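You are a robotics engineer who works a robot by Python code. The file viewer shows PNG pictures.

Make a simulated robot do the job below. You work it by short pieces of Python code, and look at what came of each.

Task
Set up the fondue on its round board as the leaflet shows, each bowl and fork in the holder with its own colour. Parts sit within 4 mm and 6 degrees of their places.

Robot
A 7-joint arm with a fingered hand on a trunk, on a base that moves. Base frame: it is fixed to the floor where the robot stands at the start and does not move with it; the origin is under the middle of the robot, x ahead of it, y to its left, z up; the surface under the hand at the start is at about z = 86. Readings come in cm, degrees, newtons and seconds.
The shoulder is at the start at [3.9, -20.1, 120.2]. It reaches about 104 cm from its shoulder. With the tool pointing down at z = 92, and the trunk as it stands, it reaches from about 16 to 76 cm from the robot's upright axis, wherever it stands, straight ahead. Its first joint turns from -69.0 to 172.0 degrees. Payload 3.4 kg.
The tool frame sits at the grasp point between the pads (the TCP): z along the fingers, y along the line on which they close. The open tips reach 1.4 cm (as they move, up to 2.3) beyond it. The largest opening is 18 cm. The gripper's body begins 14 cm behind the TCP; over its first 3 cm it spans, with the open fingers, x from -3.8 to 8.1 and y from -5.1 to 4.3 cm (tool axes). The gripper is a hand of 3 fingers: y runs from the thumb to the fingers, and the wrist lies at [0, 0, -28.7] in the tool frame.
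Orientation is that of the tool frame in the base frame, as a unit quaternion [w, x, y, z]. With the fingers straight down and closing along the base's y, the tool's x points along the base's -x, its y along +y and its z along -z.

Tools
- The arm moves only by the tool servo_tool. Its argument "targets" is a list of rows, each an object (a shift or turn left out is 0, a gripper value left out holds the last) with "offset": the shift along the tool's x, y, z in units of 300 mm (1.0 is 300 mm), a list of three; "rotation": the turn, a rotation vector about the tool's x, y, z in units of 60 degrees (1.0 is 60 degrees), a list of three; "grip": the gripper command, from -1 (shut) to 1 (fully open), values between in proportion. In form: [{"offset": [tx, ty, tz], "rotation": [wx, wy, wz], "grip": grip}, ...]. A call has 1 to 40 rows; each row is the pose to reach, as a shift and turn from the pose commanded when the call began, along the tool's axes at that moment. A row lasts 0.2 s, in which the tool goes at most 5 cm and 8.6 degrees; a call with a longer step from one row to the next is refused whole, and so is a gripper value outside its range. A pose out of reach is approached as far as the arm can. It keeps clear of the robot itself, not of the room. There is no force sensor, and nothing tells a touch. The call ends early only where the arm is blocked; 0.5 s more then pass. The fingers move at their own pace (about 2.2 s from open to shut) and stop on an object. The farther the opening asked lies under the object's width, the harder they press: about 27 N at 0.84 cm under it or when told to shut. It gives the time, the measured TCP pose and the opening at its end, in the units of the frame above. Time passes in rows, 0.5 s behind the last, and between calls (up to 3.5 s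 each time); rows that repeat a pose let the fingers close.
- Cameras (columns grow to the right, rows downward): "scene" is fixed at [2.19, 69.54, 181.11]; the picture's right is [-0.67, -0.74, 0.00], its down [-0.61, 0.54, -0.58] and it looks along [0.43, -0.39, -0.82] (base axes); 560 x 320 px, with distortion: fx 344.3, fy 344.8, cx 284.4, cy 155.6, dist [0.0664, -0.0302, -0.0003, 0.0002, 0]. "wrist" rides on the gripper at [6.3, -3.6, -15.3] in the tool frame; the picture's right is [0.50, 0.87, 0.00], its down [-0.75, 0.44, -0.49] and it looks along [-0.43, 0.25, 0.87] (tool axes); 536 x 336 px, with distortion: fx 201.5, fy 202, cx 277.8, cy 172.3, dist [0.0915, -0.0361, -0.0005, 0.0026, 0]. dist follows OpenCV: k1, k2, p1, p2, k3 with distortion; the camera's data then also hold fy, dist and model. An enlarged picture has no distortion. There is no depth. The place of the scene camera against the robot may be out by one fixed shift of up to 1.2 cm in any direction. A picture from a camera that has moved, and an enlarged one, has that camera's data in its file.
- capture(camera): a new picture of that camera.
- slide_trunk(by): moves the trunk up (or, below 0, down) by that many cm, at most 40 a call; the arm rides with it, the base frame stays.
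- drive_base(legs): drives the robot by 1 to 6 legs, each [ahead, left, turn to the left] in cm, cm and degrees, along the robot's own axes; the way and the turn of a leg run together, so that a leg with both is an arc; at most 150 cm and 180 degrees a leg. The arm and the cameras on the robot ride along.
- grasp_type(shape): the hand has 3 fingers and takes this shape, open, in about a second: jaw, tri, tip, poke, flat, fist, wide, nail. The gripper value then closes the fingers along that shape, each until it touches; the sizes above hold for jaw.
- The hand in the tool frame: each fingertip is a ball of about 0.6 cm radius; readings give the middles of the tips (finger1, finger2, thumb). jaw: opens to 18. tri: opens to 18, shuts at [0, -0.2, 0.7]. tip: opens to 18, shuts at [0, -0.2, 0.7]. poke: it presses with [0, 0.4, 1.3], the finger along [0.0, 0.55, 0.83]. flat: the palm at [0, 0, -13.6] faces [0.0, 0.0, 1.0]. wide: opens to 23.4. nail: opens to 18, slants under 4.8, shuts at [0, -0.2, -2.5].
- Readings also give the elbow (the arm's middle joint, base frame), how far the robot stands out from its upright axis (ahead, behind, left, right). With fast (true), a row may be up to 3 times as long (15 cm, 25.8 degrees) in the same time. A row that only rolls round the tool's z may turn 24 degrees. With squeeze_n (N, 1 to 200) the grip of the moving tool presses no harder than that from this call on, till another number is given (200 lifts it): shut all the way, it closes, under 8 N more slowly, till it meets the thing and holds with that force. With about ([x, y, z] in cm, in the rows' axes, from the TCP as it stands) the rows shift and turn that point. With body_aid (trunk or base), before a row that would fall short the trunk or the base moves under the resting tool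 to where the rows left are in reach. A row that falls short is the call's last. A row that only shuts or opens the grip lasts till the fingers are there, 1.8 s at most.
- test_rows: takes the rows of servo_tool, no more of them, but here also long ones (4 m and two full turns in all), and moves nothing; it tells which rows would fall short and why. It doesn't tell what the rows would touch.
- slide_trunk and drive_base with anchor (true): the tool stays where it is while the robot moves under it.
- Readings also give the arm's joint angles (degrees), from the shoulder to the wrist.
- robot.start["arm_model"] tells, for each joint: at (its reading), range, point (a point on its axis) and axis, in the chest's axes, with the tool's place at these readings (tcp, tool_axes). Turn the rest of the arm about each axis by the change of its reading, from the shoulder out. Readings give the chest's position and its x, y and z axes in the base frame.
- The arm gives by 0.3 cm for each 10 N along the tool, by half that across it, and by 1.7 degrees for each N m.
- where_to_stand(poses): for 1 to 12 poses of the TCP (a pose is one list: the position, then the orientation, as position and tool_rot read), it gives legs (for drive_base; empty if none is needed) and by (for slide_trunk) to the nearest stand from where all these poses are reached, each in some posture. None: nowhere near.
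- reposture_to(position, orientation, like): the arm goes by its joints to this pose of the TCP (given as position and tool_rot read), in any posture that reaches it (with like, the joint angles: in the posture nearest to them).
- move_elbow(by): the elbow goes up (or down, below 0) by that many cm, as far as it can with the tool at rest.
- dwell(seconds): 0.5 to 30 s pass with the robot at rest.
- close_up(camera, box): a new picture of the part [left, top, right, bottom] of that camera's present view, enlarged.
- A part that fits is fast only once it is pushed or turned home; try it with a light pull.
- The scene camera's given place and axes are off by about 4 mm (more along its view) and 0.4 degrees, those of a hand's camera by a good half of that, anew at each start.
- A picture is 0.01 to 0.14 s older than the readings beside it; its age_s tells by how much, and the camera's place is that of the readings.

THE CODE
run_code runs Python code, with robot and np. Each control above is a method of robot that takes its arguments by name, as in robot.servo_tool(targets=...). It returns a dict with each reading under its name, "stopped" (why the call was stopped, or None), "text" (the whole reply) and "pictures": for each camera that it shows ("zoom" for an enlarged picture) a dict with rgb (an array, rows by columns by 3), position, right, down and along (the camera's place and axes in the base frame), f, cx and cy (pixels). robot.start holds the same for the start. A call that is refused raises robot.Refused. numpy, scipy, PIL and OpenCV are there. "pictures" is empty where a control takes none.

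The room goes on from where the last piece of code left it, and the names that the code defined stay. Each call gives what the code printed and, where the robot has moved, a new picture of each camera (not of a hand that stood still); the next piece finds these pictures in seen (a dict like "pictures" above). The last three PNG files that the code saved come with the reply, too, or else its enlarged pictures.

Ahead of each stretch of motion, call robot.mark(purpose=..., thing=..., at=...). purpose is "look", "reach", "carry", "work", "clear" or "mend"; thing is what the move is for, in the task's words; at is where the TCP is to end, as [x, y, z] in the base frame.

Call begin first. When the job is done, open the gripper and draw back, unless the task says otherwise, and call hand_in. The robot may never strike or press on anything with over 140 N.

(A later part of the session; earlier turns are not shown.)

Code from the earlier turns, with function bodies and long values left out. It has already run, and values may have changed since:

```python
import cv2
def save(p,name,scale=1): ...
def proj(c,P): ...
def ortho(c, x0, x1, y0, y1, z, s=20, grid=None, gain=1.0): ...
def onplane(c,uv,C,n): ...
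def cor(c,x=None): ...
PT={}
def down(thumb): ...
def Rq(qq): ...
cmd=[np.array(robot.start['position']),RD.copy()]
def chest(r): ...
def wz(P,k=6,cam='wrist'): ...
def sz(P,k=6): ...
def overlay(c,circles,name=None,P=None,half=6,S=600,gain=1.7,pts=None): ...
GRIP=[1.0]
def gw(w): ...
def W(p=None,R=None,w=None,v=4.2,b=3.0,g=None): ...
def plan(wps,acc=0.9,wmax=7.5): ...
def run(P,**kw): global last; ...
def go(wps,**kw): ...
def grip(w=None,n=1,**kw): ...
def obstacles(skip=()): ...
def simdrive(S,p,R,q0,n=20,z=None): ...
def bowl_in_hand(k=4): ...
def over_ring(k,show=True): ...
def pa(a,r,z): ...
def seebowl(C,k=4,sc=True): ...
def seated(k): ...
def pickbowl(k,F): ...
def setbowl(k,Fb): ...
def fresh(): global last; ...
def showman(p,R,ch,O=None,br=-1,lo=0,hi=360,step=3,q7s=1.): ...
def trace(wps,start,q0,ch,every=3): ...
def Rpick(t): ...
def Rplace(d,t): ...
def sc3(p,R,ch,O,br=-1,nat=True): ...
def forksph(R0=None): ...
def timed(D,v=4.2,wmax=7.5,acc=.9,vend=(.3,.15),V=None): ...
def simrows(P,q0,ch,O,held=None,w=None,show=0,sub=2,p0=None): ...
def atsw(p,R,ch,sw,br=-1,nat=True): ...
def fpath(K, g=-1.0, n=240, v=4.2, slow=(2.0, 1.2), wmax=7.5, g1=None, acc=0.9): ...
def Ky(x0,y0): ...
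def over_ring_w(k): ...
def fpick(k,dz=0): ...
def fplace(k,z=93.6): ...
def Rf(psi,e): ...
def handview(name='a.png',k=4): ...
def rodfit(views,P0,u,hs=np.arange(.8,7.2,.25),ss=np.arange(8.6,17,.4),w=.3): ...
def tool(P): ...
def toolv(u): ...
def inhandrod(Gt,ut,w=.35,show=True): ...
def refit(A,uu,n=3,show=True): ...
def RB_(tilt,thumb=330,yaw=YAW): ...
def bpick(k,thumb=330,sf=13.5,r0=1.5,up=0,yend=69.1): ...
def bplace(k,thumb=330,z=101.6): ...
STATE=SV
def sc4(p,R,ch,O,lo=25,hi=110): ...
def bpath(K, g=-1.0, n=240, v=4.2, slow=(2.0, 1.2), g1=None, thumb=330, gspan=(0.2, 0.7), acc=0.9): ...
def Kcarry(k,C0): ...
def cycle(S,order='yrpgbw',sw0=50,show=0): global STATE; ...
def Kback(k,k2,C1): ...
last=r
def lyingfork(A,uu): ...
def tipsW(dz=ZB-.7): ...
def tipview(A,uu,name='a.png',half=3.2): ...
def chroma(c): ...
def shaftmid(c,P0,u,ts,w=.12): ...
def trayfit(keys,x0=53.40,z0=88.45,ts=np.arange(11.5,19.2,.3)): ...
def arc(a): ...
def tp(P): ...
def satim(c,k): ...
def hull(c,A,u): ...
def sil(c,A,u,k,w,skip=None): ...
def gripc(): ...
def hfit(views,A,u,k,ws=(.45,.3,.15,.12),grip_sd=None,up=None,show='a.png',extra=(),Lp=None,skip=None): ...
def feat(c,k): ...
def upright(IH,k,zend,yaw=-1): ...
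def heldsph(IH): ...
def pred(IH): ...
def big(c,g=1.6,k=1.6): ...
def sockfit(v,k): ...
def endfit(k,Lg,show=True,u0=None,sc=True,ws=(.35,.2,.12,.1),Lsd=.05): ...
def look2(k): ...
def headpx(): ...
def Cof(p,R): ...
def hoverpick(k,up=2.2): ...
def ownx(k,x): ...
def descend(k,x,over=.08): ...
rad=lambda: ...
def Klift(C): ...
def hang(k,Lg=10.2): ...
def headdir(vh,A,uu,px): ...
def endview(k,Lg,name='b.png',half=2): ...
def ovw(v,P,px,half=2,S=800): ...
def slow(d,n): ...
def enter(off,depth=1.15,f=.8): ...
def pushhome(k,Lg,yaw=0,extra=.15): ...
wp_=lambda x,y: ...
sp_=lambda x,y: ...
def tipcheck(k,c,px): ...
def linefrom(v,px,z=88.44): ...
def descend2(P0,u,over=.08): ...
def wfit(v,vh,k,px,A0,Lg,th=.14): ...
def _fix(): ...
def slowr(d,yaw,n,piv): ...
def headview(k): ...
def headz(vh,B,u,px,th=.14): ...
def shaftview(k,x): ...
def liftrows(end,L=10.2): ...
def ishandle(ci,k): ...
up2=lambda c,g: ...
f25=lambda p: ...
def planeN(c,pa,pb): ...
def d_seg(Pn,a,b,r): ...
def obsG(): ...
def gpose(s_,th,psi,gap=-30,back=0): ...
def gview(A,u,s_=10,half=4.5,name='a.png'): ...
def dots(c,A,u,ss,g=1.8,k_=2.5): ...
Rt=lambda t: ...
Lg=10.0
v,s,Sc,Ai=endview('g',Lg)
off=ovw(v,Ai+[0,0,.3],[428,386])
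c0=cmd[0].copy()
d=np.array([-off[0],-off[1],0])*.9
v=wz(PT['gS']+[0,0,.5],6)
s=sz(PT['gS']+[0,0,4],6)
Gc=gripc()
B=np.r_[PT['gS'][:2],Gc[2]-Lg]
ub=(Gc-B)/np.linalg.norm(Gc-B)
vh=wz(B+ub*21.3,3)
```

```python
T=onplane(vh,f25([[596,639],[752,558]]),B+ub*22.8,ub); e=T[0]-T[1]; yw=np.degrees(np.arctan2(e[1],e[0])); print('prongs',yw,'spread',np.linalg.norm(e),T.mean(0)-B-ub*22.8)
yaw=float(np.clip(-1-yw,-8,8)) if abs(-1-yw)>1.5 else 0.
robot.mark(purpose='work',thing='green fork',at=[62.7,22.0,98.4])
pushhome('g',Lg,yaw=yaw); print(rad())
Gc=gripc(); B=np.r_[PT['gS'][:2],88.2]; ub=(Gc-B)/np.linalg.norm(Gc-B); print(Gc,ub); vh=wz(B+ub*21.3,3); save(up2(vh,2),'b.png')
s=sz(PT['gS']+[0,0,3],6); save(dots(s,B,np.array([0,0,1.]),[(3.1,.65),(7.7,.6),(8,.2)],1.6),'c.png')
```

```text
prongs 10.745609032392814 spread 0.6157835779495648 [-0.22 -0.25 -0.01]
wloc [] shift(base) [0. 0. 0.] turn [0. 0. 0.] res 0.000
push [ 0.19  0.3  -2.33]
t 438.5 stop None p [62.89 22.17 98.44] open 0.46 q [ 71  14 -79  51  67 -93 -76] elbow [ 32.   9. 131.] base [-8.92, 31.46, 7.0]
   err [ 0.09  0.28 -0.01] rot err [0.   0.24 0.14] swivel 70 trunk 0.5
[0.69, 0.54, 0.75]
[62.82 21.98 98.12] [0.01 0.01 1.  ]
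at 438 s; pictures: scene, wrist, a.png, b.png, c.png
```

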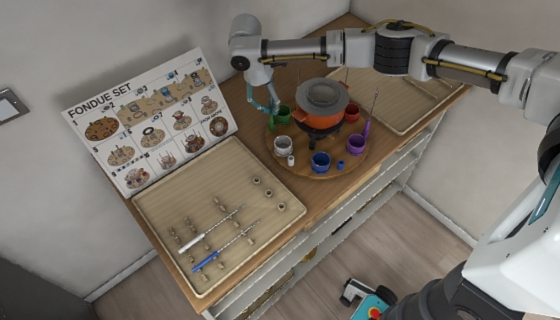

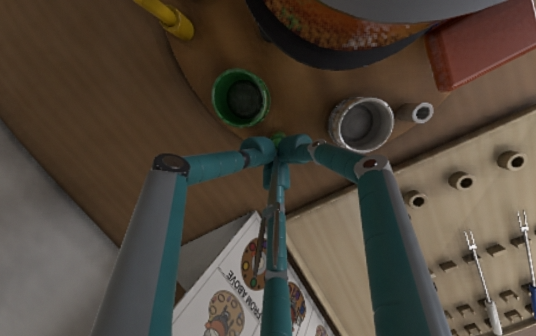

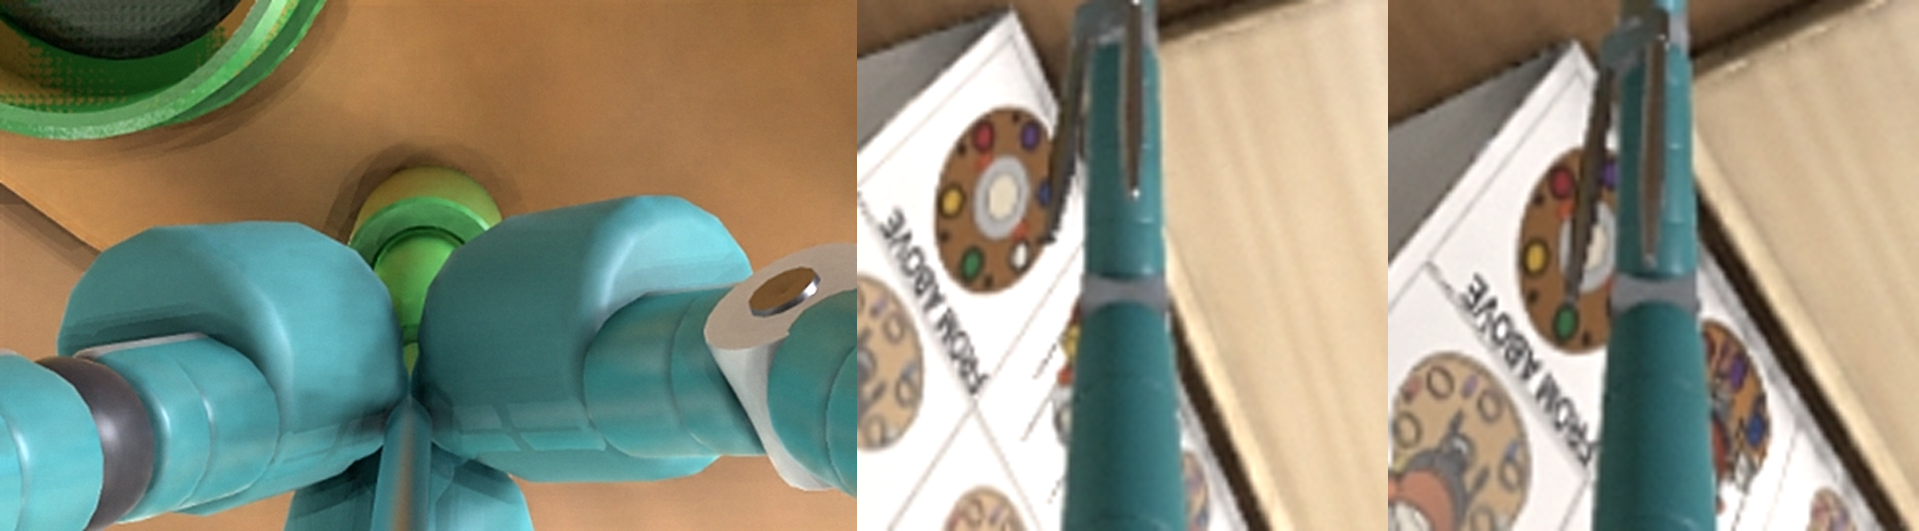

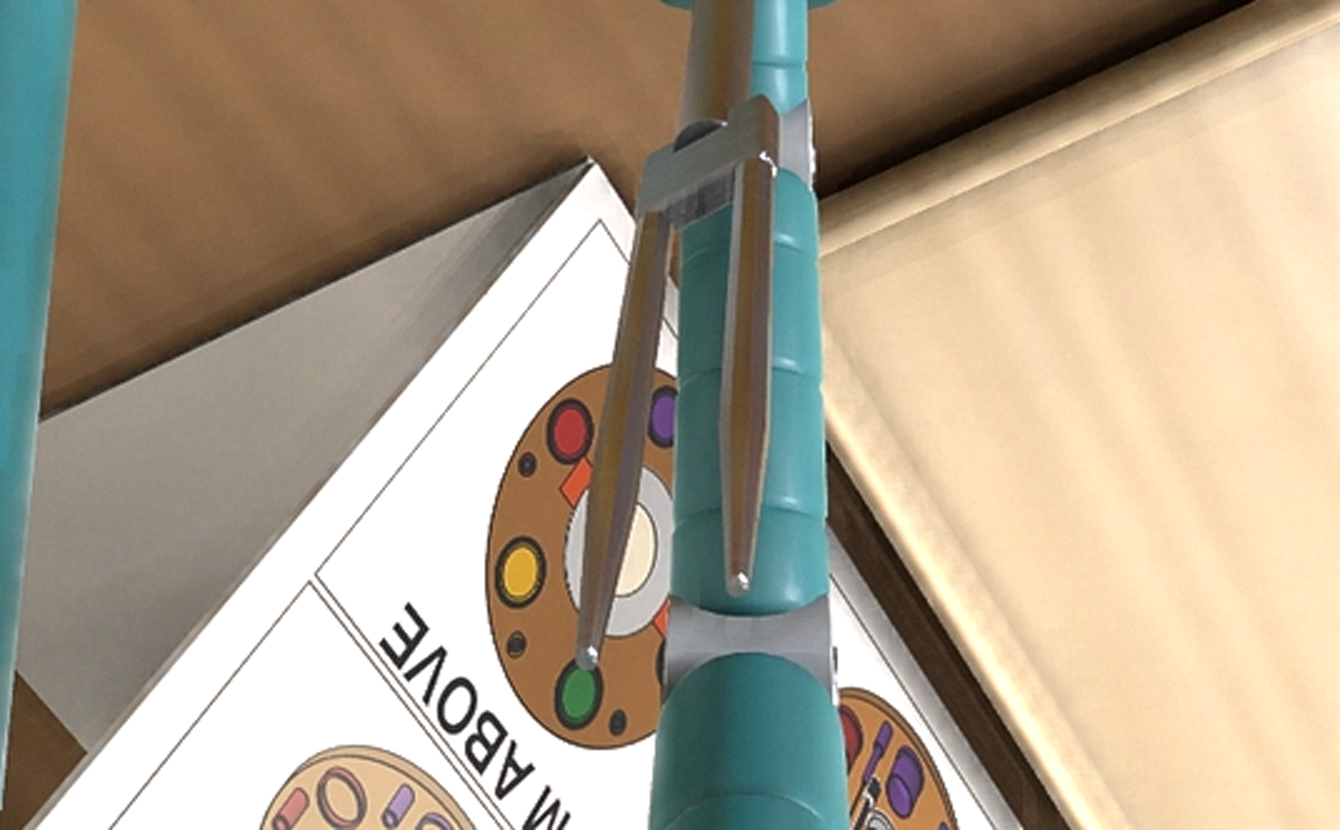

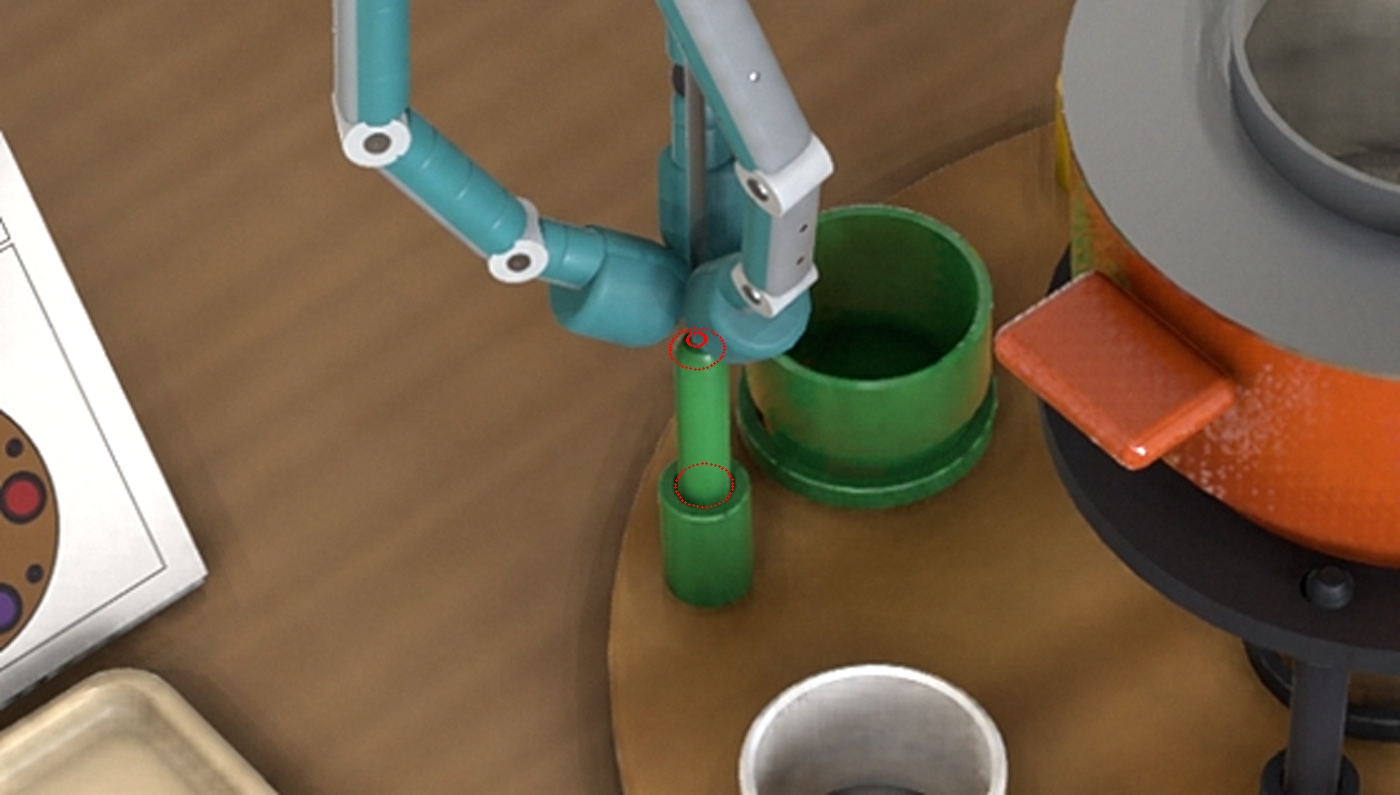

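```python
T=onplane(vh,f25([[588,658],[739,584]]),B+ub*22.8,ub); e=T[0]-T[1]; yw=np.degrees(np.arctan2(e[1],e[0])); print('prongs',yw,'spread',np.linalg.norm(e),T.mean(0)-B-ub*22.8)
E=onplane(vh,f25([[643,211],[774,154]]),B+ub*20,ub); e=E[0]-E[1]; print('head',np.degrees(np.arctan2(e[1],e[0])),np.linalg.norm(e))
R0=cmd[1].copy(); print(R0[:,2],[np.degrees(np.arctan2(*(R0@[np.cos(np.radians(a)),np.sin(np.radians(a)),0])[1::-1])).round() for a in (30,150,270)])
```

```text
prongs 3.348986576323072 spread 0.5937415315110277 [-0.32 -0.34  0.01]
head -2.4718009455917973 0.7375543284659428
[-0.07 -0.17 -0.98] [np.float64(-180.0), np.float64(60.0), np.float64(-59.0)]
at 438 s; pictures: none, as the robot has not moved
```

```python
s=sz([43.5,58,88.4],5); im=ortho(s,36,51,44,72,88.45,s=50,grid=None,gain=1.6)
for xx in (46.5,39.68):
    for yy in np.arange(46,70,1.): 
        X_=xx+.07+(yy-69.05)*.0162; cv2.circle(im,(int((72-yy)*50),int((51-X_)*50)),2,(255,0,0),-1)
for yy in range(45,72): cv2.putText(im,'%d'%yy,(int((72-yy)*50)-8,14),0,.4,(255,255,0),1); cv2.line(im,(int((72-yy)*50),16),(int((72-yy)*50),26),(255,255,0),1)
save(im,'a.png')
```

```text
at 438 s; pictures: a.png
```

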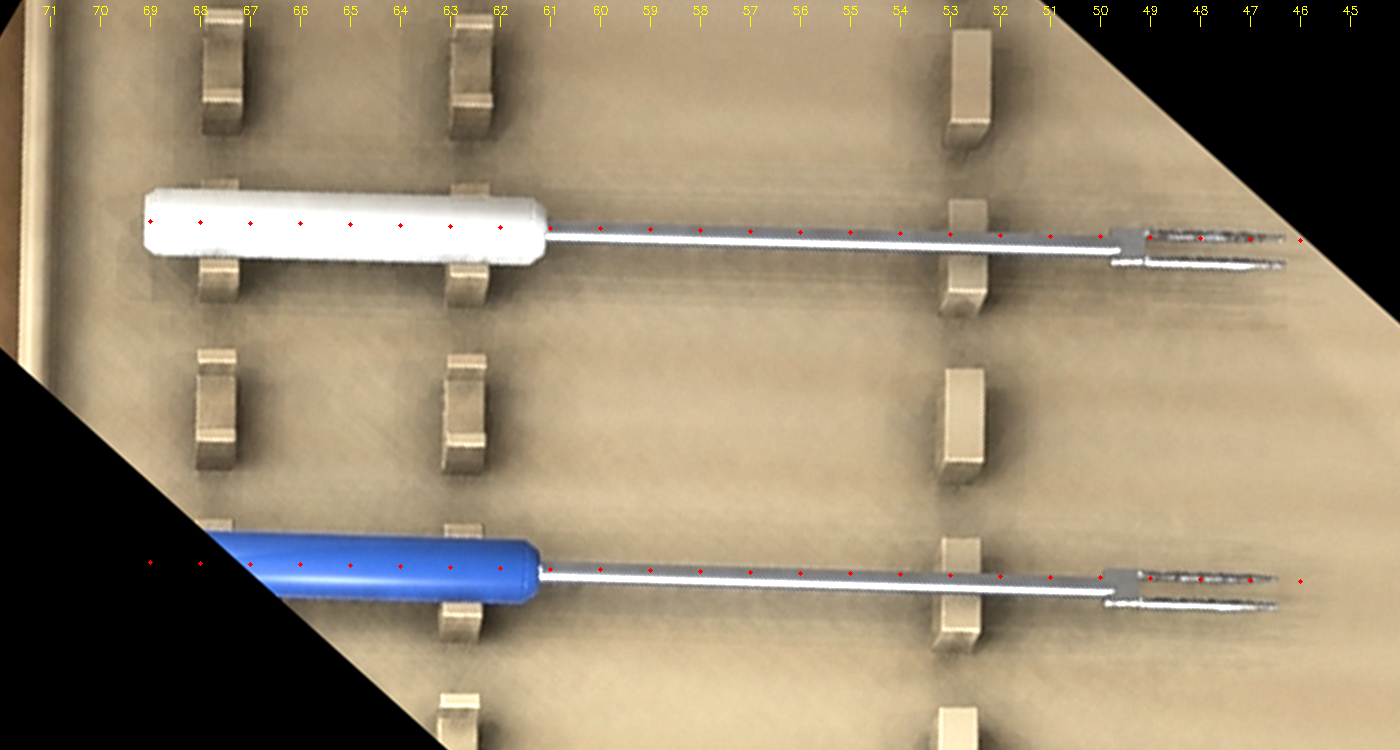

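```python
def mount(r,c):
    R=Rq(r['tool_rot']); return R.T@(np.array(c.get('p0',c['position']))-np.array(r['position']))
print(list(last['pictures']),'start',mount(robot.start,robot.start['pictures']['wrist']))
if 'wrist' in last['pictures']: print('last',mount(last,last['pictures']['wrist']))
print('seen',mount(last,seen['wrist'])); c=robot.capture(camera='wrist'); print('capture',mount(last,c['pictures']['wrist']),list(c.keys()))
STATE['fork']['g']='set'; c0=cmd[0].copy(); pk,Rk=hoverpick('w'); pk=pk+[-.2,0,0]
cen=np.r_[PT['gS'][:2]-Cof(c0,R0)[:2],0]; print(cen)
dirn=np.array([np.cos(np.radians(63)),np.sin(np.radians(63)),0]); p1=c0+cen+[0,0,3.0]; p2=p1+dirn*6.5+[0,0,1.2]
wp=[W(p1,w=2.6,v=2.0,b=1.2),W(p2,v=3.5,b=2.5),W([59,40,102.5],RB_(8,thumb=315),w=1.7,v=4.2,b=5),W([50,52,99],RB_(30,thumb=328),v=4.2,b=4),W(pk+[0,-.8,3.0],Rk,v=3.5,b=2),W(pk,Rk,v=1.6)]
GR=GRIP[0]; GRIP[0]=gw(2.6); P=plan(wp); GRIP[0]=GR
_=simrows(P,last['joint angles'],chest(last),obstacles(),show=1); print(tp(P))
```

```text
[] start [  6.52  -3.76 -15.33]
seen [  6.33  -3.66 -15.32]
capture [  6.33  -3.66 -15.32] ['stopped', 'text', 'taken', 'pictures']
[-0.05  0.07  0.  ]
    0 [63. 22. 99.] z [-0.1 -0.2 -1. ] x [-0.9 -0.5  0.1] [ 71  14 -79  51  67 -94 -77] sw 70 E [ 33.  10. 132.] gfork/dist 0.7, handles/mid 4.0 
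    1 [ 63.  22. 101.] z [-0.1 -0.2 -1. ] x [-0.9 -0.5  0.1] [ 72  15 -78  53  68 -95 -76] sw 71 E [ 33.   9. 132.] gfork/dist 0.7, handles/mid 4.3 
    2 [ 63.  23. 102.] z [-0.1 -0.2 -1. ] x [-0.9 -0.5  0.1] [ 73  13 -78  51  68 -96 -77] sw 70 E [ 33.  10. 133.] gfork/dist 0.5, handles/mid 5.1 
    3 [ 64.  25. 102.] z [-0.1 -0.2 -1. ] x [-0.9 -0.5  0.1] [ 75   8 -79  43  68 -95 -79] sw 68 E [ 33.  14. 134.] gfork/pad 1.1, handles/mid 6.5 
    4 [ 65.  27. 102.] z [-0.1 -0.2 -1. ] x [-0.9 -0.5  0.1] [ 77   1 -80  30  69 -92 -84] sw 60 E [ 33.  19. 135.] gfork/pad 2.7, handles/mid 8.3 
    5 [ 65.  29. 103.] z [-0.1 -0.1 -1. ] x [-0.8 -0.5  0.1] [ 77   0 -80  30  70 -92 -84] sw 59 E [ 33.  19. 135.] gfork/pad 4.2, handles/mid 9.6 
    6 [ 64.  31. 103.] z [-0.  -0.1 -1. ] x [-0.8 -0.6  0.1] [ 75   5 -77  42  69 -92 -80] sw 66 E [ 33.  16. 134.] gfork/prox 5.5, handles/mid 10.3 
    7 [ 62.  34. 103.] z [-0. -0. -1.] x [-0.8 -0.6  0. ] [ 73   8 -75  53  70 -91 -77] sw 67 E [ 33.  14. 133.] gfork/prox 6.7, handles/mid 11.5 
    8 [ 61.  37. 103.] z [-0.  0. -1.] x [-0.8 -0.6 -0. ] [ 71  11 -74  61  70 -90 -76] sw 66 E [ 33.  12. 132.] gfork/cam 8.6, wbowl/pad 12.5 
    9 [ 59.  39. 102.] z [ 0.   0.1 -1. ] x [-0.7 -0.7 -0.1] [ 69  12 -73  67  70 -87 -75] sw 65 E [ 32.  11. 131.] gfork/cam 9.6, trayL/pad 13.3 
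    10 [ 58.  42. 102.] z [ 0.   0.2 -1. ] x [-0.7 -0.7 -0.1] [ 67  14 -72  72  70 -84 -75] sw 64 E [ 32.  10. 129.] gfork/cam 10.7, trayL/pad 12.8 
    11 [ 56.  44. 101.] z [ 0.   0.3 -1. ] x [-0.7 -0.7 -0.2] [ 64  15 -71  77  69 -81 -75] sw 63 E [ 31.   9. 128.] gfork/cam 12.1, trayL/pad 12.1 
    12 [ 54.  47. 100.] z [ 0.   0.4 -0.9] x [-0.6 -0.7 -0.3] [ 61  16 -70  81  69 -76 -76] sw 61 E [ 30.   8. 126.] wfork/pad 10.8, trayL/pad 11.2 
    13 [ 52.  49. 100.] z [ 0.   0.4 -0.9] x [-0.6 -0.7 -0.4] [ 59  16 -70  84  68 -72 -77] sw 60 E [ 29.   8. 125.] wfork/pad 9.4, trayL/pad 10.4 
    14 [50. 52. 99.] z [ 0.   0.5 -0.9] x [-0.6 -0.7 -0.4] [ 56  16 -70  85  67 -68 -79] sw 59 E [ 29.   8. 123.] wfork/pad 8.1, trayL/pad 9.5 
    15 [49. 54. 97.] z [ 0.   0.5 -0.8] x [-0.5 -0.7 -0.5] [ 53  16 -70  86  66 -64 -80] sw 58 E [ 28.   8. 122.] wfork/pad 6.6, trayL/pad 8.0 
    16 [48. 55. 96.] z [ 0.   0.6 -0.8] x [-0.5 -0.7 -0.5] [ 51  15 -70  86  65 -60 -82] sw 56 E [ 27.   8. 120.] wfork/pad 4.8, trayL/pad 6.3 
    17 [47. 57. 94.] z [ 0.   0.6 -0.8] x [-0.5 -0.7 -0.5] [ 49  14 -70  85  64 -57 -83] sw 55 E [ 26.   9. 119.] wfork/pad 3.6, trayL/pad 4.9 
    18 [46. 58. 93.] z [ 0.   0.6 -0.8] x [-0.5 -0.7 -0.6] [ 47  13 -70  83  64 -54 -85] sw 54 E [ 25.   9. 118.] wfork/pad 2.0, trayL/pad 3.3 
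    19 [46. 58. 91.] z [ 0.   0.6 -0.8] x [-0.5 -0.7 -0.6] [ 47  12 -71  80  64 -53 -87] sw 54 E [ 25.  10. 118.] wfork/pad 0.9, trayL/pad 1.9 
    20 [46. 58. 91.] z [ 0.   0.6 -0.8] x [-0.5 -0.7 -0.6] [ 46  12 -71  79  64 -52 -87] sw 54 E [ 25.  10. 118.] wfork/pad 0.5, trayL/pad 1.3 
21 rows; gfork/dist@2 0.5, wfork/pad@20 0.5, trayL/pad@20 1.3, table/pad@20 1.9, bfork/pad@20 2.9, handles/mid@0 4.0 | fails 0 margin 19 body 18 maxstep 13 q [ 46  12 -71  79  64 -52 -87] sw 54
every row is in reach
at 438 s; pictures: scene, wrist
```

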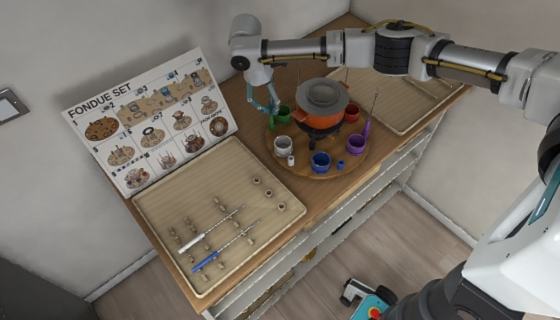

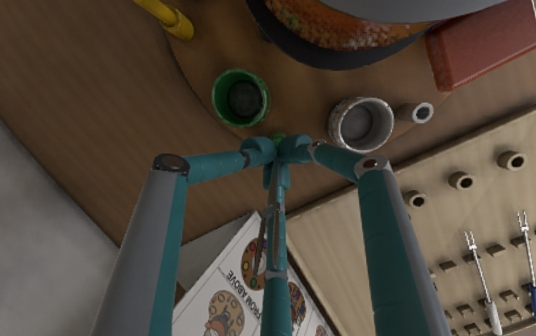

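```python
p2=p1+dirn*6+[0,0,1.2]
wp=[W(p1,w=2.6,v=2.0,b=1.2),W(p2,down(303),v=3.5,b=2.5),W([59,40,102.5],RB_(12,thumb=317),w=1.7,v=4.2,b=5),W([50,52,99],RB_(31,thumb=328),v=4.2,b=4),W(pk+[0,-.8,3.0],Rk,v=3.5,b=2),W(pk,Rk,v=1.6)]
GR=GRIP[0]; GRIP[0]=gw(2.6); P=plan(wp); GRIP[0]=GR
qd,res,inf=simrows(P,last['joint angles'],chest(last),obstacles()); print(inf['Q'][:,3].min()); print(tp(P))
robot.mark(purpose='clear',thing='green fork',at=[float(a) for a in p2])
grip(2.6)
s=sz(PT['gS']+[0,0,8],5); v=wz(PT['gS']+[0,0,5],4); save(np.hstack([big(v,2),big(s)]),'b.png')
```

```text
21 rows; wfork/pad@20 0.5, gfork/dist@2 0.5, trayL/pad@20 1.3, table/pad@20 1.9, bfork/pad@20 2.9, handles/mid@0 4.0 | fails 0 margin 20 body 18 maxstep 4 q [ 47  12 -71  79  64 -52 -87] sw 54
51.47877477928293
every row is in reach
t 439.7 stop None p [62.91 22.14 98.47] open 2.7 q [ 71  14 -79  51  67 -93 -76] elbow [ 32.   9. 131.] base [-8.92, 31.46, 7.0]
   err [0.11 0.25 0.02] rot err [0.   0.24 0.14] swivel 70 trunk 0.5
   tips [[1.54, 0.93, 0.65], [-1.74, 0.9, 0.73], [0.02, -1.93, 0.76]]
at 440 s; pictures: scene, wrist, b.png
```

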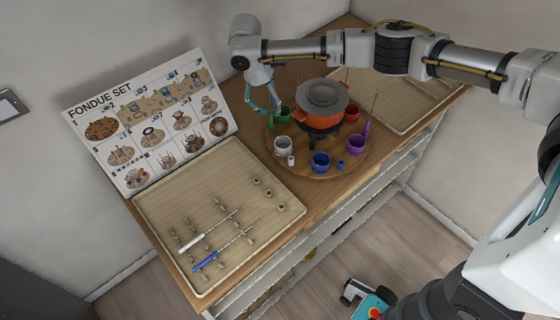

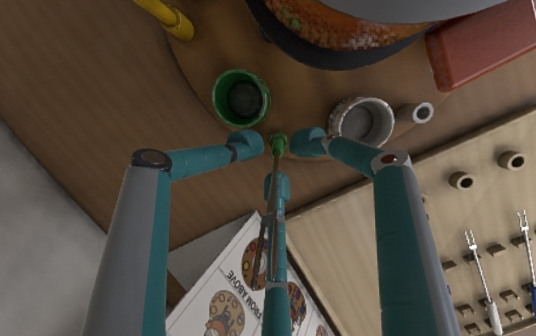

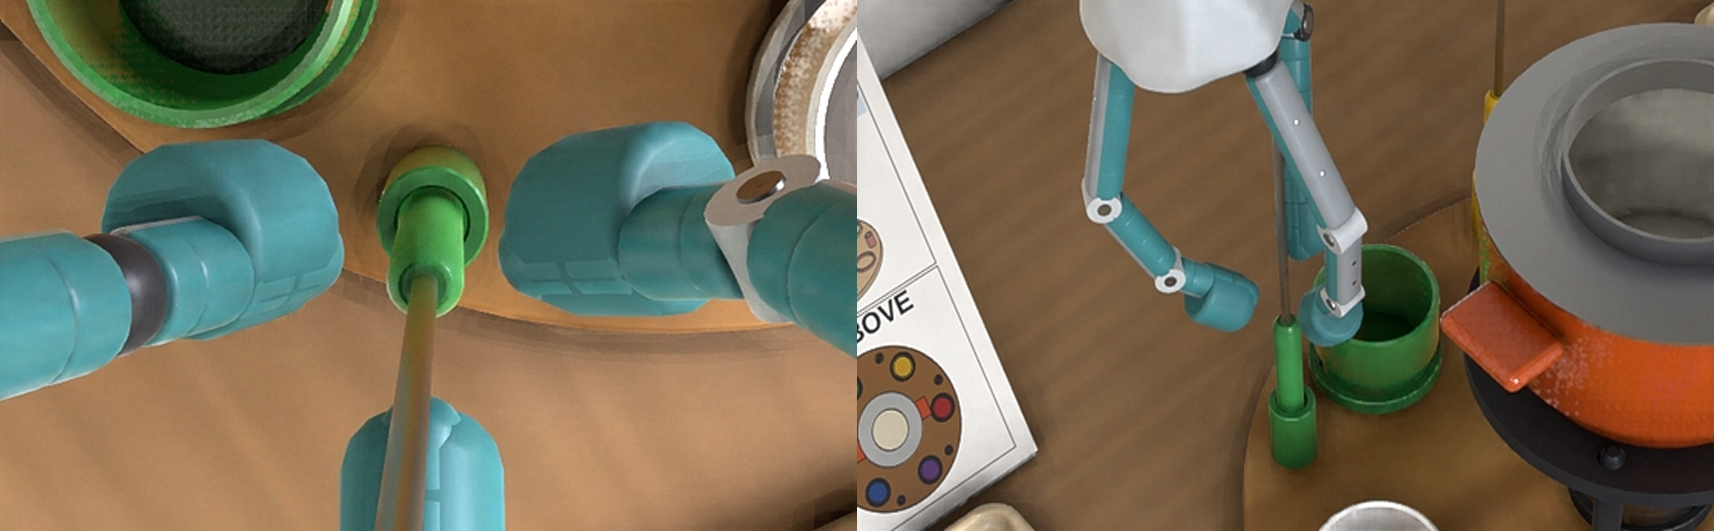

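```python
robot.mark(purpose='reach',thing='white fork',at=[float(a) for a in pk])
run(P)
x=np.array([-.15,0,0,0]); v=shaftview('w',x)
v1=wz([53.2,52.4,87.8],6); v2=wz([39.55,52.7,87.8],6)
save(np.hstack([cv2.resize(np.clip(a['rgb']*1.8,0,255).astype(np.uint8),None,fx=1.5,fy=1.5,interpolation=cv2.INTER_CUBIC) for a in (v1,v2)]),'b.png')
s=sz(PT['gS']+[0,0,10],4); save(big(s,1.5,2),'c.png'); print(mount(last,v),rad())
```

```text
t 444.8 stop None p [45.96 58.38 90.82] open 1.65 q [ 47  12 -72  80  64 -52 -86] elbow [ 25.  10. 118.] base [-8.92, 31.45, 7.0]
   err [-0.34  0.18  0.12] rot err [0.11 0.01 0.29] swivel 54 trunk 0.5
[  6.27  -3.69 -15.44] [1.53, 1.53, 1.43]
at 445 s; pictures: scene, wrist, a.png, b.png, c.png
```

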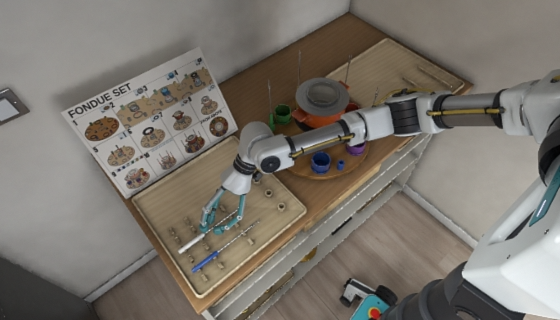

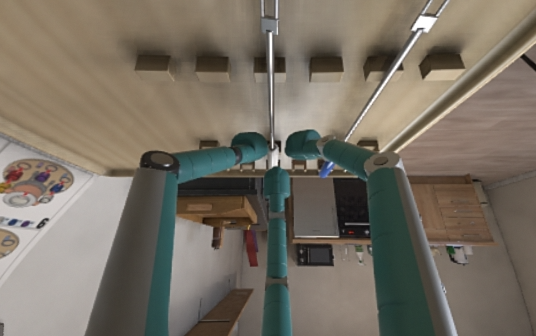

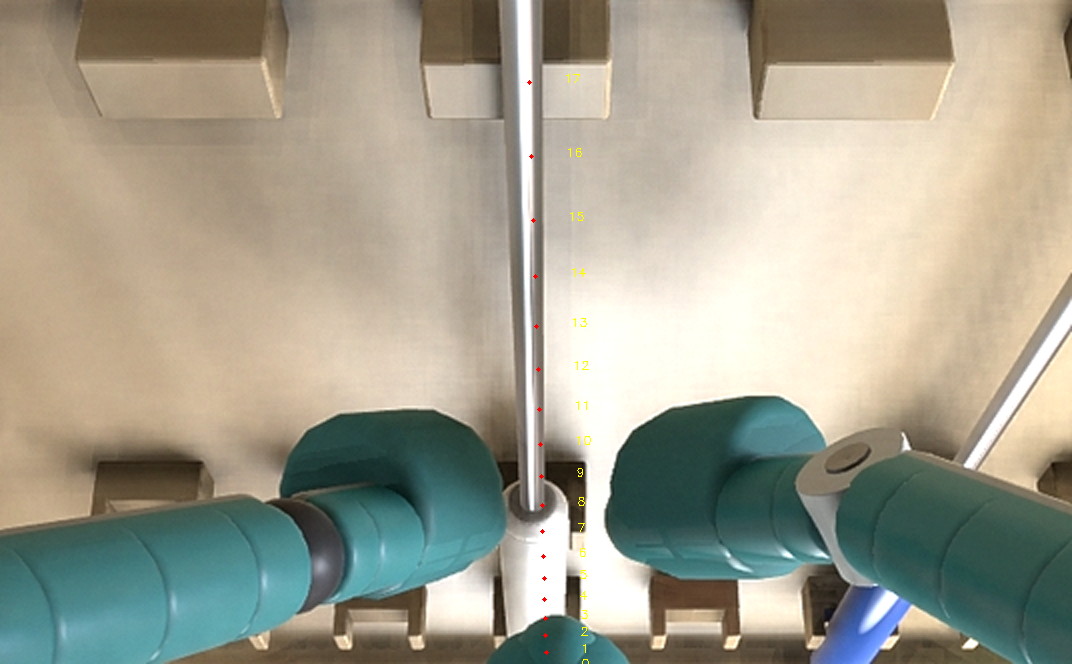

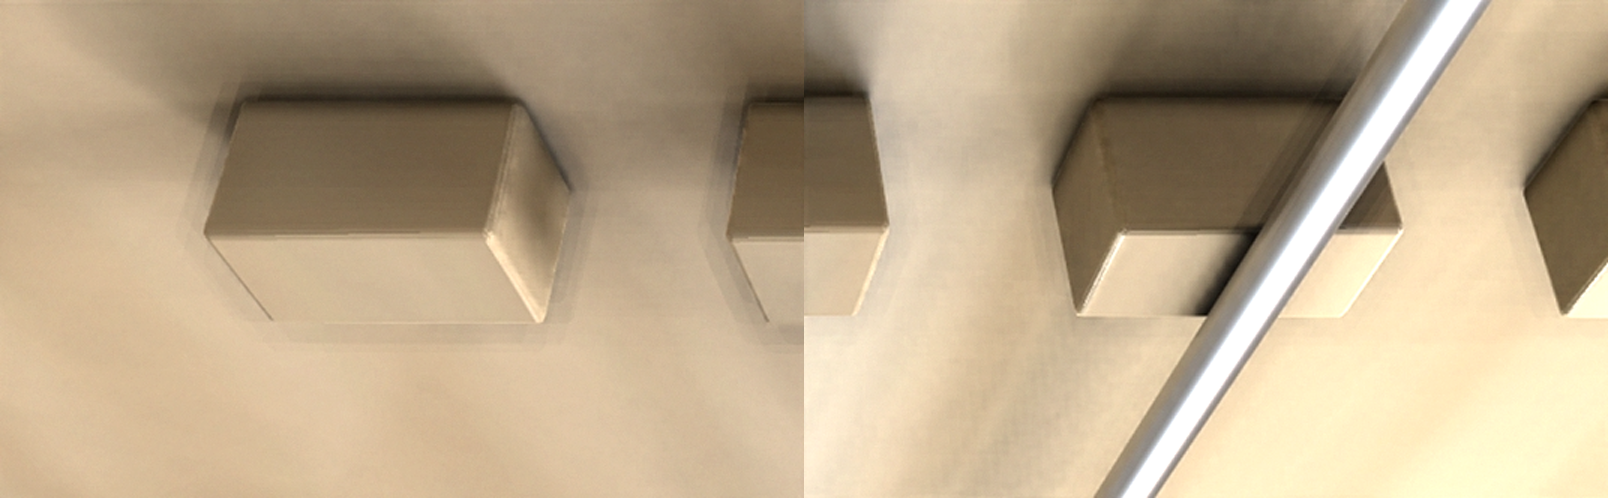

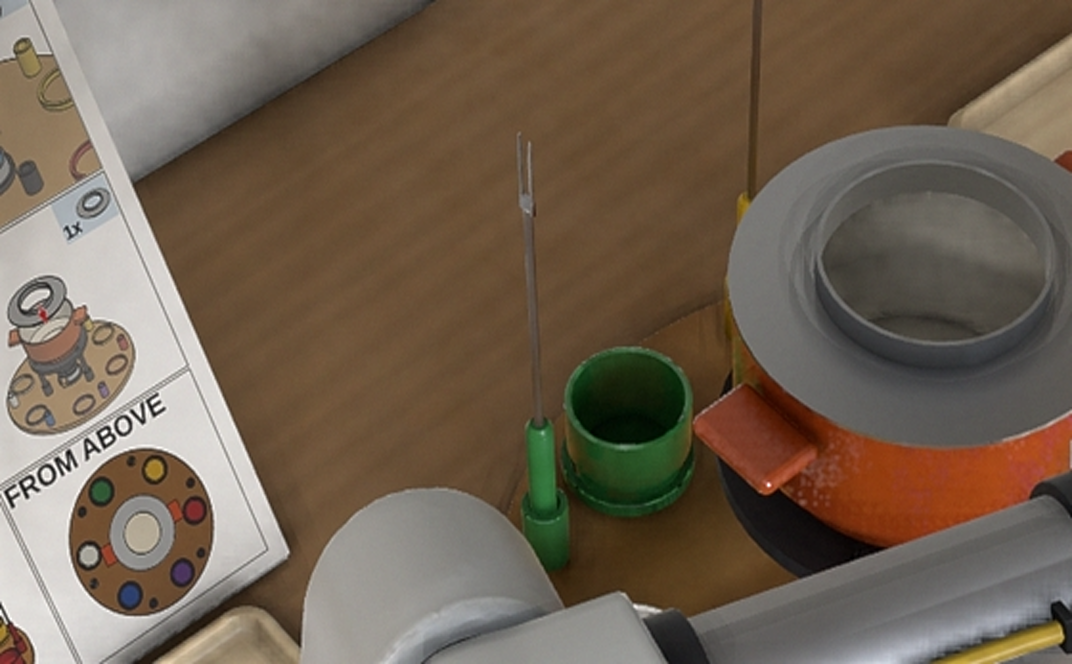

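```python
import os,glob
print(os.getcwd(),sorted(glob.glob('*wrist*'))[-12:],len(glob.glob('*.png')))
pw=np.array([[205,236],[488,233],[274,321],[541,322]])/1.5-.17; pg=(np.array([[1121,232],[1403,229],[1077,315],[1343,318]])-[804,0])/1.5-.17
def restz(v1,pw,v2,pg,n):
    zs=np.array([87.9,88.5]); L=[]
    for z in zs:
        a=onplane(v1,pw,np.array([0,0,z]),np.array([0,0,1.])); b=onplane(v2,pg,np.array([0,0,z]),np.array([0,0,1.])); L.append(np.linalg.norm(a-b,axis=1).mean()/n)
    z=np.interp(3.416,L[::-1],zs[::-1]); print('rest top z %.2f'%z,onplane(v1,pw,np.array([0,0,z]),np.array([0,0,1.])).mean(0),onplane(v2,pg,np.array([0,0,z]),np.array([0,0,1.])).mean(0)); return z
zr=restz(v1,pw,v2,pg,4)
P0,u=linefrom(v,[[531,500],[530,446],[528,370],[526,276],[523,152],[520,20]],z=zr+.2); print(P0,u)
R=Rq(last['tool_rot']); pt=v['p0']-R@np.array([6.3,-3.65,-15.33]); print('TCP by camera',pt,'reading',last['position'],'C',Cof(pt,R)); print(R.T@v['R0'].T)
```

```text
/workdir/runs/start0 [] 3
rest top z 88.20 [53.19 52.28 88.2 ] [39.52 52.54 88.2 ]
[46.76 69.05 88.4 ] [-0.03 -1.    0.  ]
TCP by camera [46.01 58.31 90.91] reading [45.96, 58.38, 90.82] C [46.01 58.54 90.64]
[[ 0.5  -0.75 -0.43]
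 [ 0.87  0.44  0.25]
 [ 0.   -0.49  0.87]]
at 445 s; pictures: none, as the robot has not moved
```

```python
def descend3(P0,u,v,dzx=0.):
    R=Rq(last['tool_rot']); C=Cof(v['p0']-R@np.array([6.3,-3.65,-15.33]),R); xr=(P0+u*(P0[1]-C[1]))[0]; dz=P0[2]-C[2]+dzx; print('shift %.2f dz %.2f'%(xr-C[0],dz))
    assert abs(xr-C[0])<.7 and -2.7<dz<-1.6
    c0=cmd[0].copy(); go([W(c0+[xr-C[0],0,-.7],v=.9,b=.3),W(c0+[xr-C[0],0,dz],v=.9)])
def gapcheck(k):
    c=cor(dict(robot.capture(camera='wrist')['pictures']['wrist'])); R=Rq(last['tool_rot']); C=Cof(c['p0']-R@np.array([6.3,-3.65,-15.33]),R); print('C by camera',C)
    va=wz(C,4); im=up2(va,1.7); q=(proj(va,C)+.5)*2.5-.5; cv2.drawMarker(im,(int(q[0]),int(q[1])),(255,0,0),0,24,1); save(im,'a.png')
    v1=wz([53.2,52.4,87.8],6); v2=wz([39.55,52.7,87.8],6) if k=='w' else wz([36.1,52.7,87.8],6)
    if k=='b': v1=wz([46.35,52.4,87.8],6)
    save(np.hstack([cv2.resize(np.clip(a['rgb']*1.8,0,255).astype(np.uint8),None,fx=1.5,fy=1.5,interpolation=cv2.INTER_CUBIC) for a in (v1,v2)]),'b.png')
    s=sz(C,6); save(overlay(s,[(C,.01)],P=C,half=3.2,S=700,gain=1.5),'c.png'); return C,va,v1,v2
descend3(P0,u,v); C,va,v1,v2=gapcheck('w')
```

```text
shift 0.45 dz -2.24
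t 446.2 stop None p [46.64 58.26 88.53] open 1.65 q [ 46  10 -72  76  65 -50 -90] elbow [ 24.  11. 117.] base [-8.92, 31.46, 7.0]
   err [-0.11  0.06  0.07] rot err [0.11 0.01 0.29] swivel 54 trunk 0.5
C by camera [46.6  58.35 88.26]
at 446 s; pictures: scene, wrist, a.png, b.png, c.png
```

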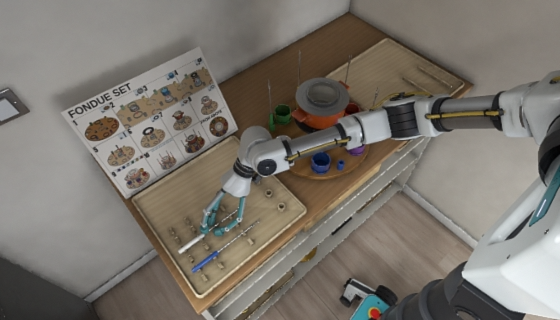

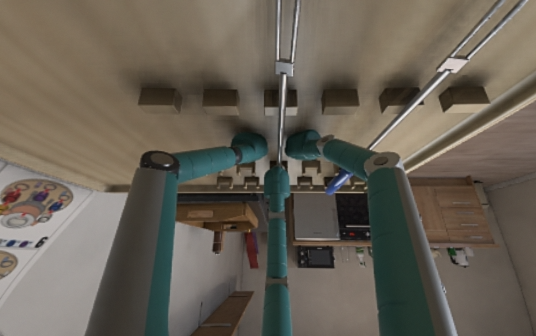

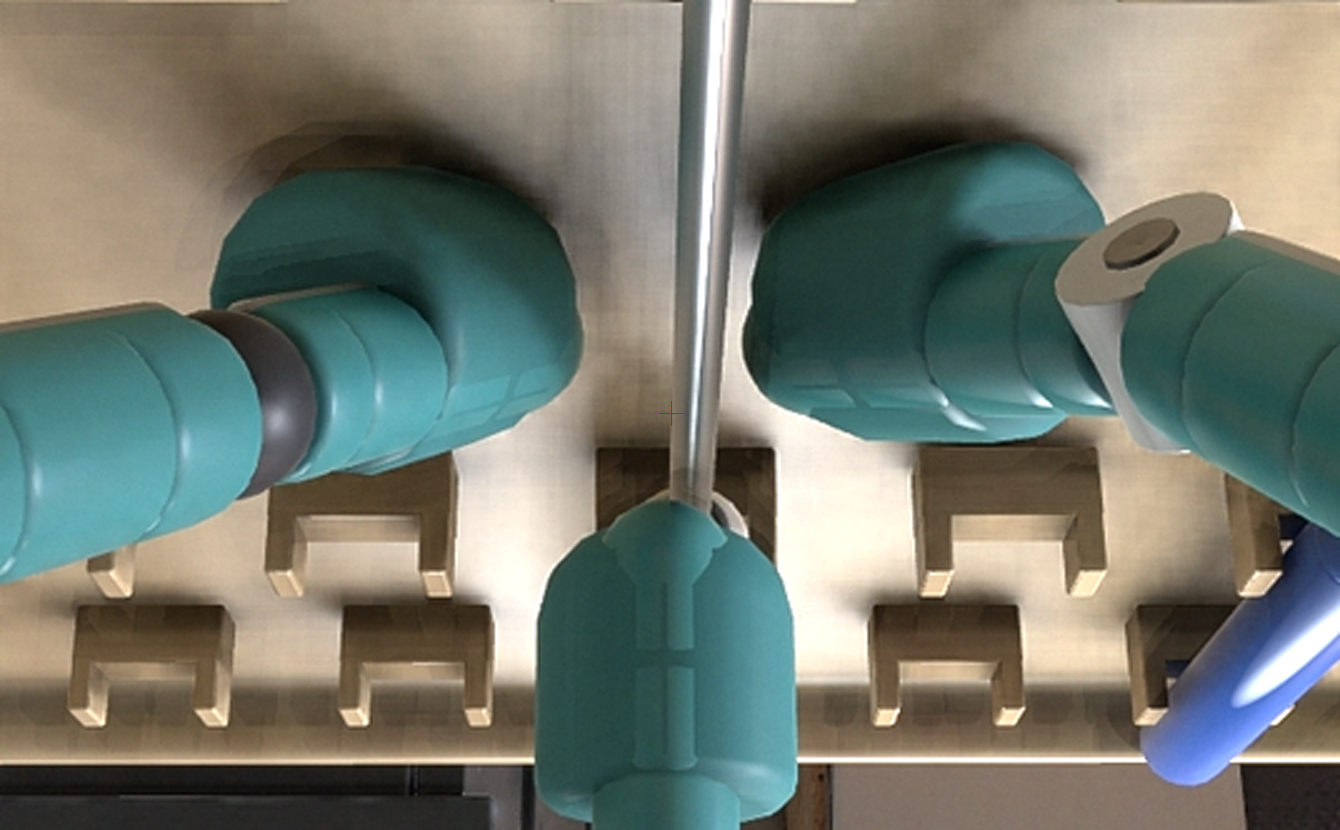

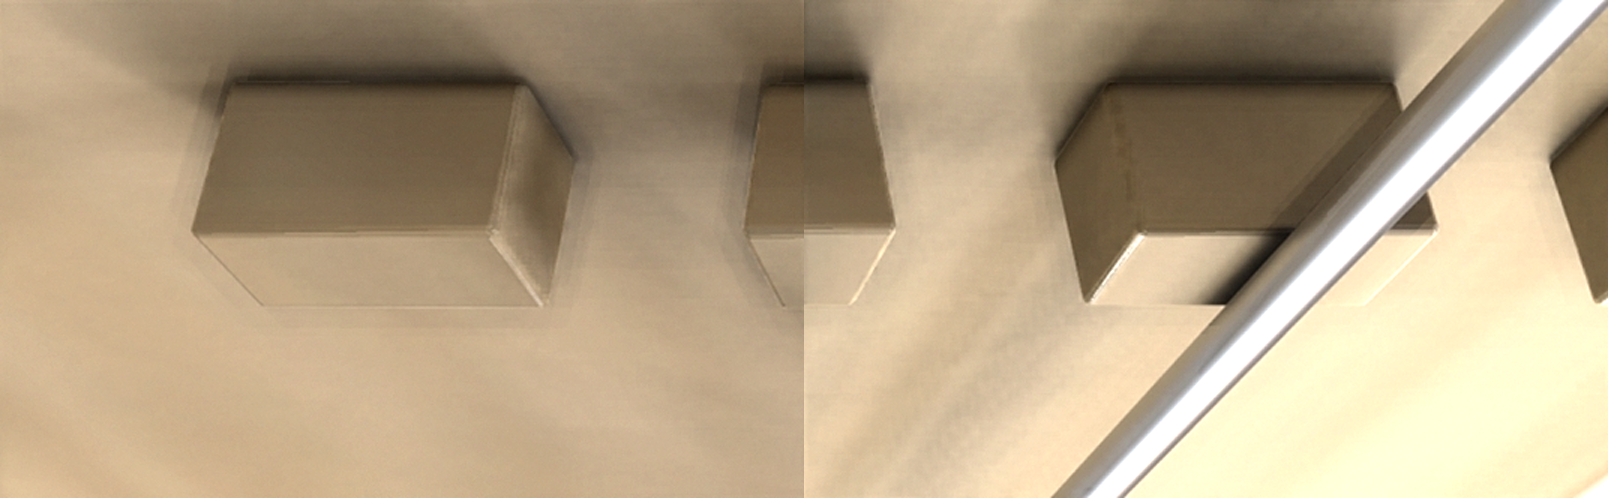

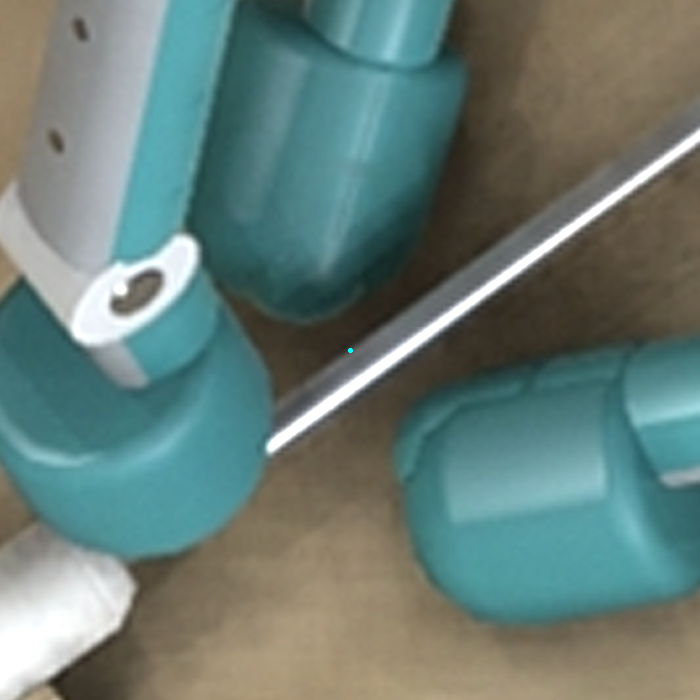

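```python
pw=np.array([[192,232],[494,231],[264,304],[543,305]])/1.5-.17; pg=(np.array([[1139,232],[1439,228],[1088,302],[1366,305]])-[804,0])/1.5-.17
zr=restz(v1,pw,v2,pg,4)
X=onplane(va,f25([[717,10],[709,150],[700,320]]),np.array([0,0,zr+.2]),np.array([0,0,1.])); cc=np.polyfit(X[:,1],X[:,0],1); print(X,'shaft x at C',np.polyval(cc,C[1]),'C',C,'height of shaft over C',zr+.2-C[2]); print(va['f']*2.5/((C-va['position'])@va['along']))
```

```text
rest top z 88.15 [53.14 52.15 88.15] [39.48 52.43 88.15]
[[46.24 52.48 88.35]
 [46.29 54.   88.35]
 [46.35 56.42 88.35]] shaft x at C 46.41043165640562 C [46.6  58.35 88.26] height of shaft over C 0.09423084134932935
115.63615065090288
at 446 s; pictures: none, as the robot has not moved
```

```python
c0=cmd[0].copy(); run([(c0+np.array([-.19,0,.04])*a,cmd[1].copy(),GRIP[0]) for a in (.6,1)])
C,va,v1,v2=gapcheck('w'); os.remove('c.png')
```

```text
t 446.8 stop None p [46.53 58.24 88.47] open 1.65 q [ 46  10 -72  76  65 -50 -90] elbow [ 24.  11. 117.] base [-8.92, 31.46, 7.0]
   err [-0.03  0.04 -0.03] rot err [-0.02 -0.02  0.21] swivel 54 trunk 0.5
C by camera [46.43 58.44 88.21]
at 447 s; pictures: scene, wrist, a.png, b.png
```

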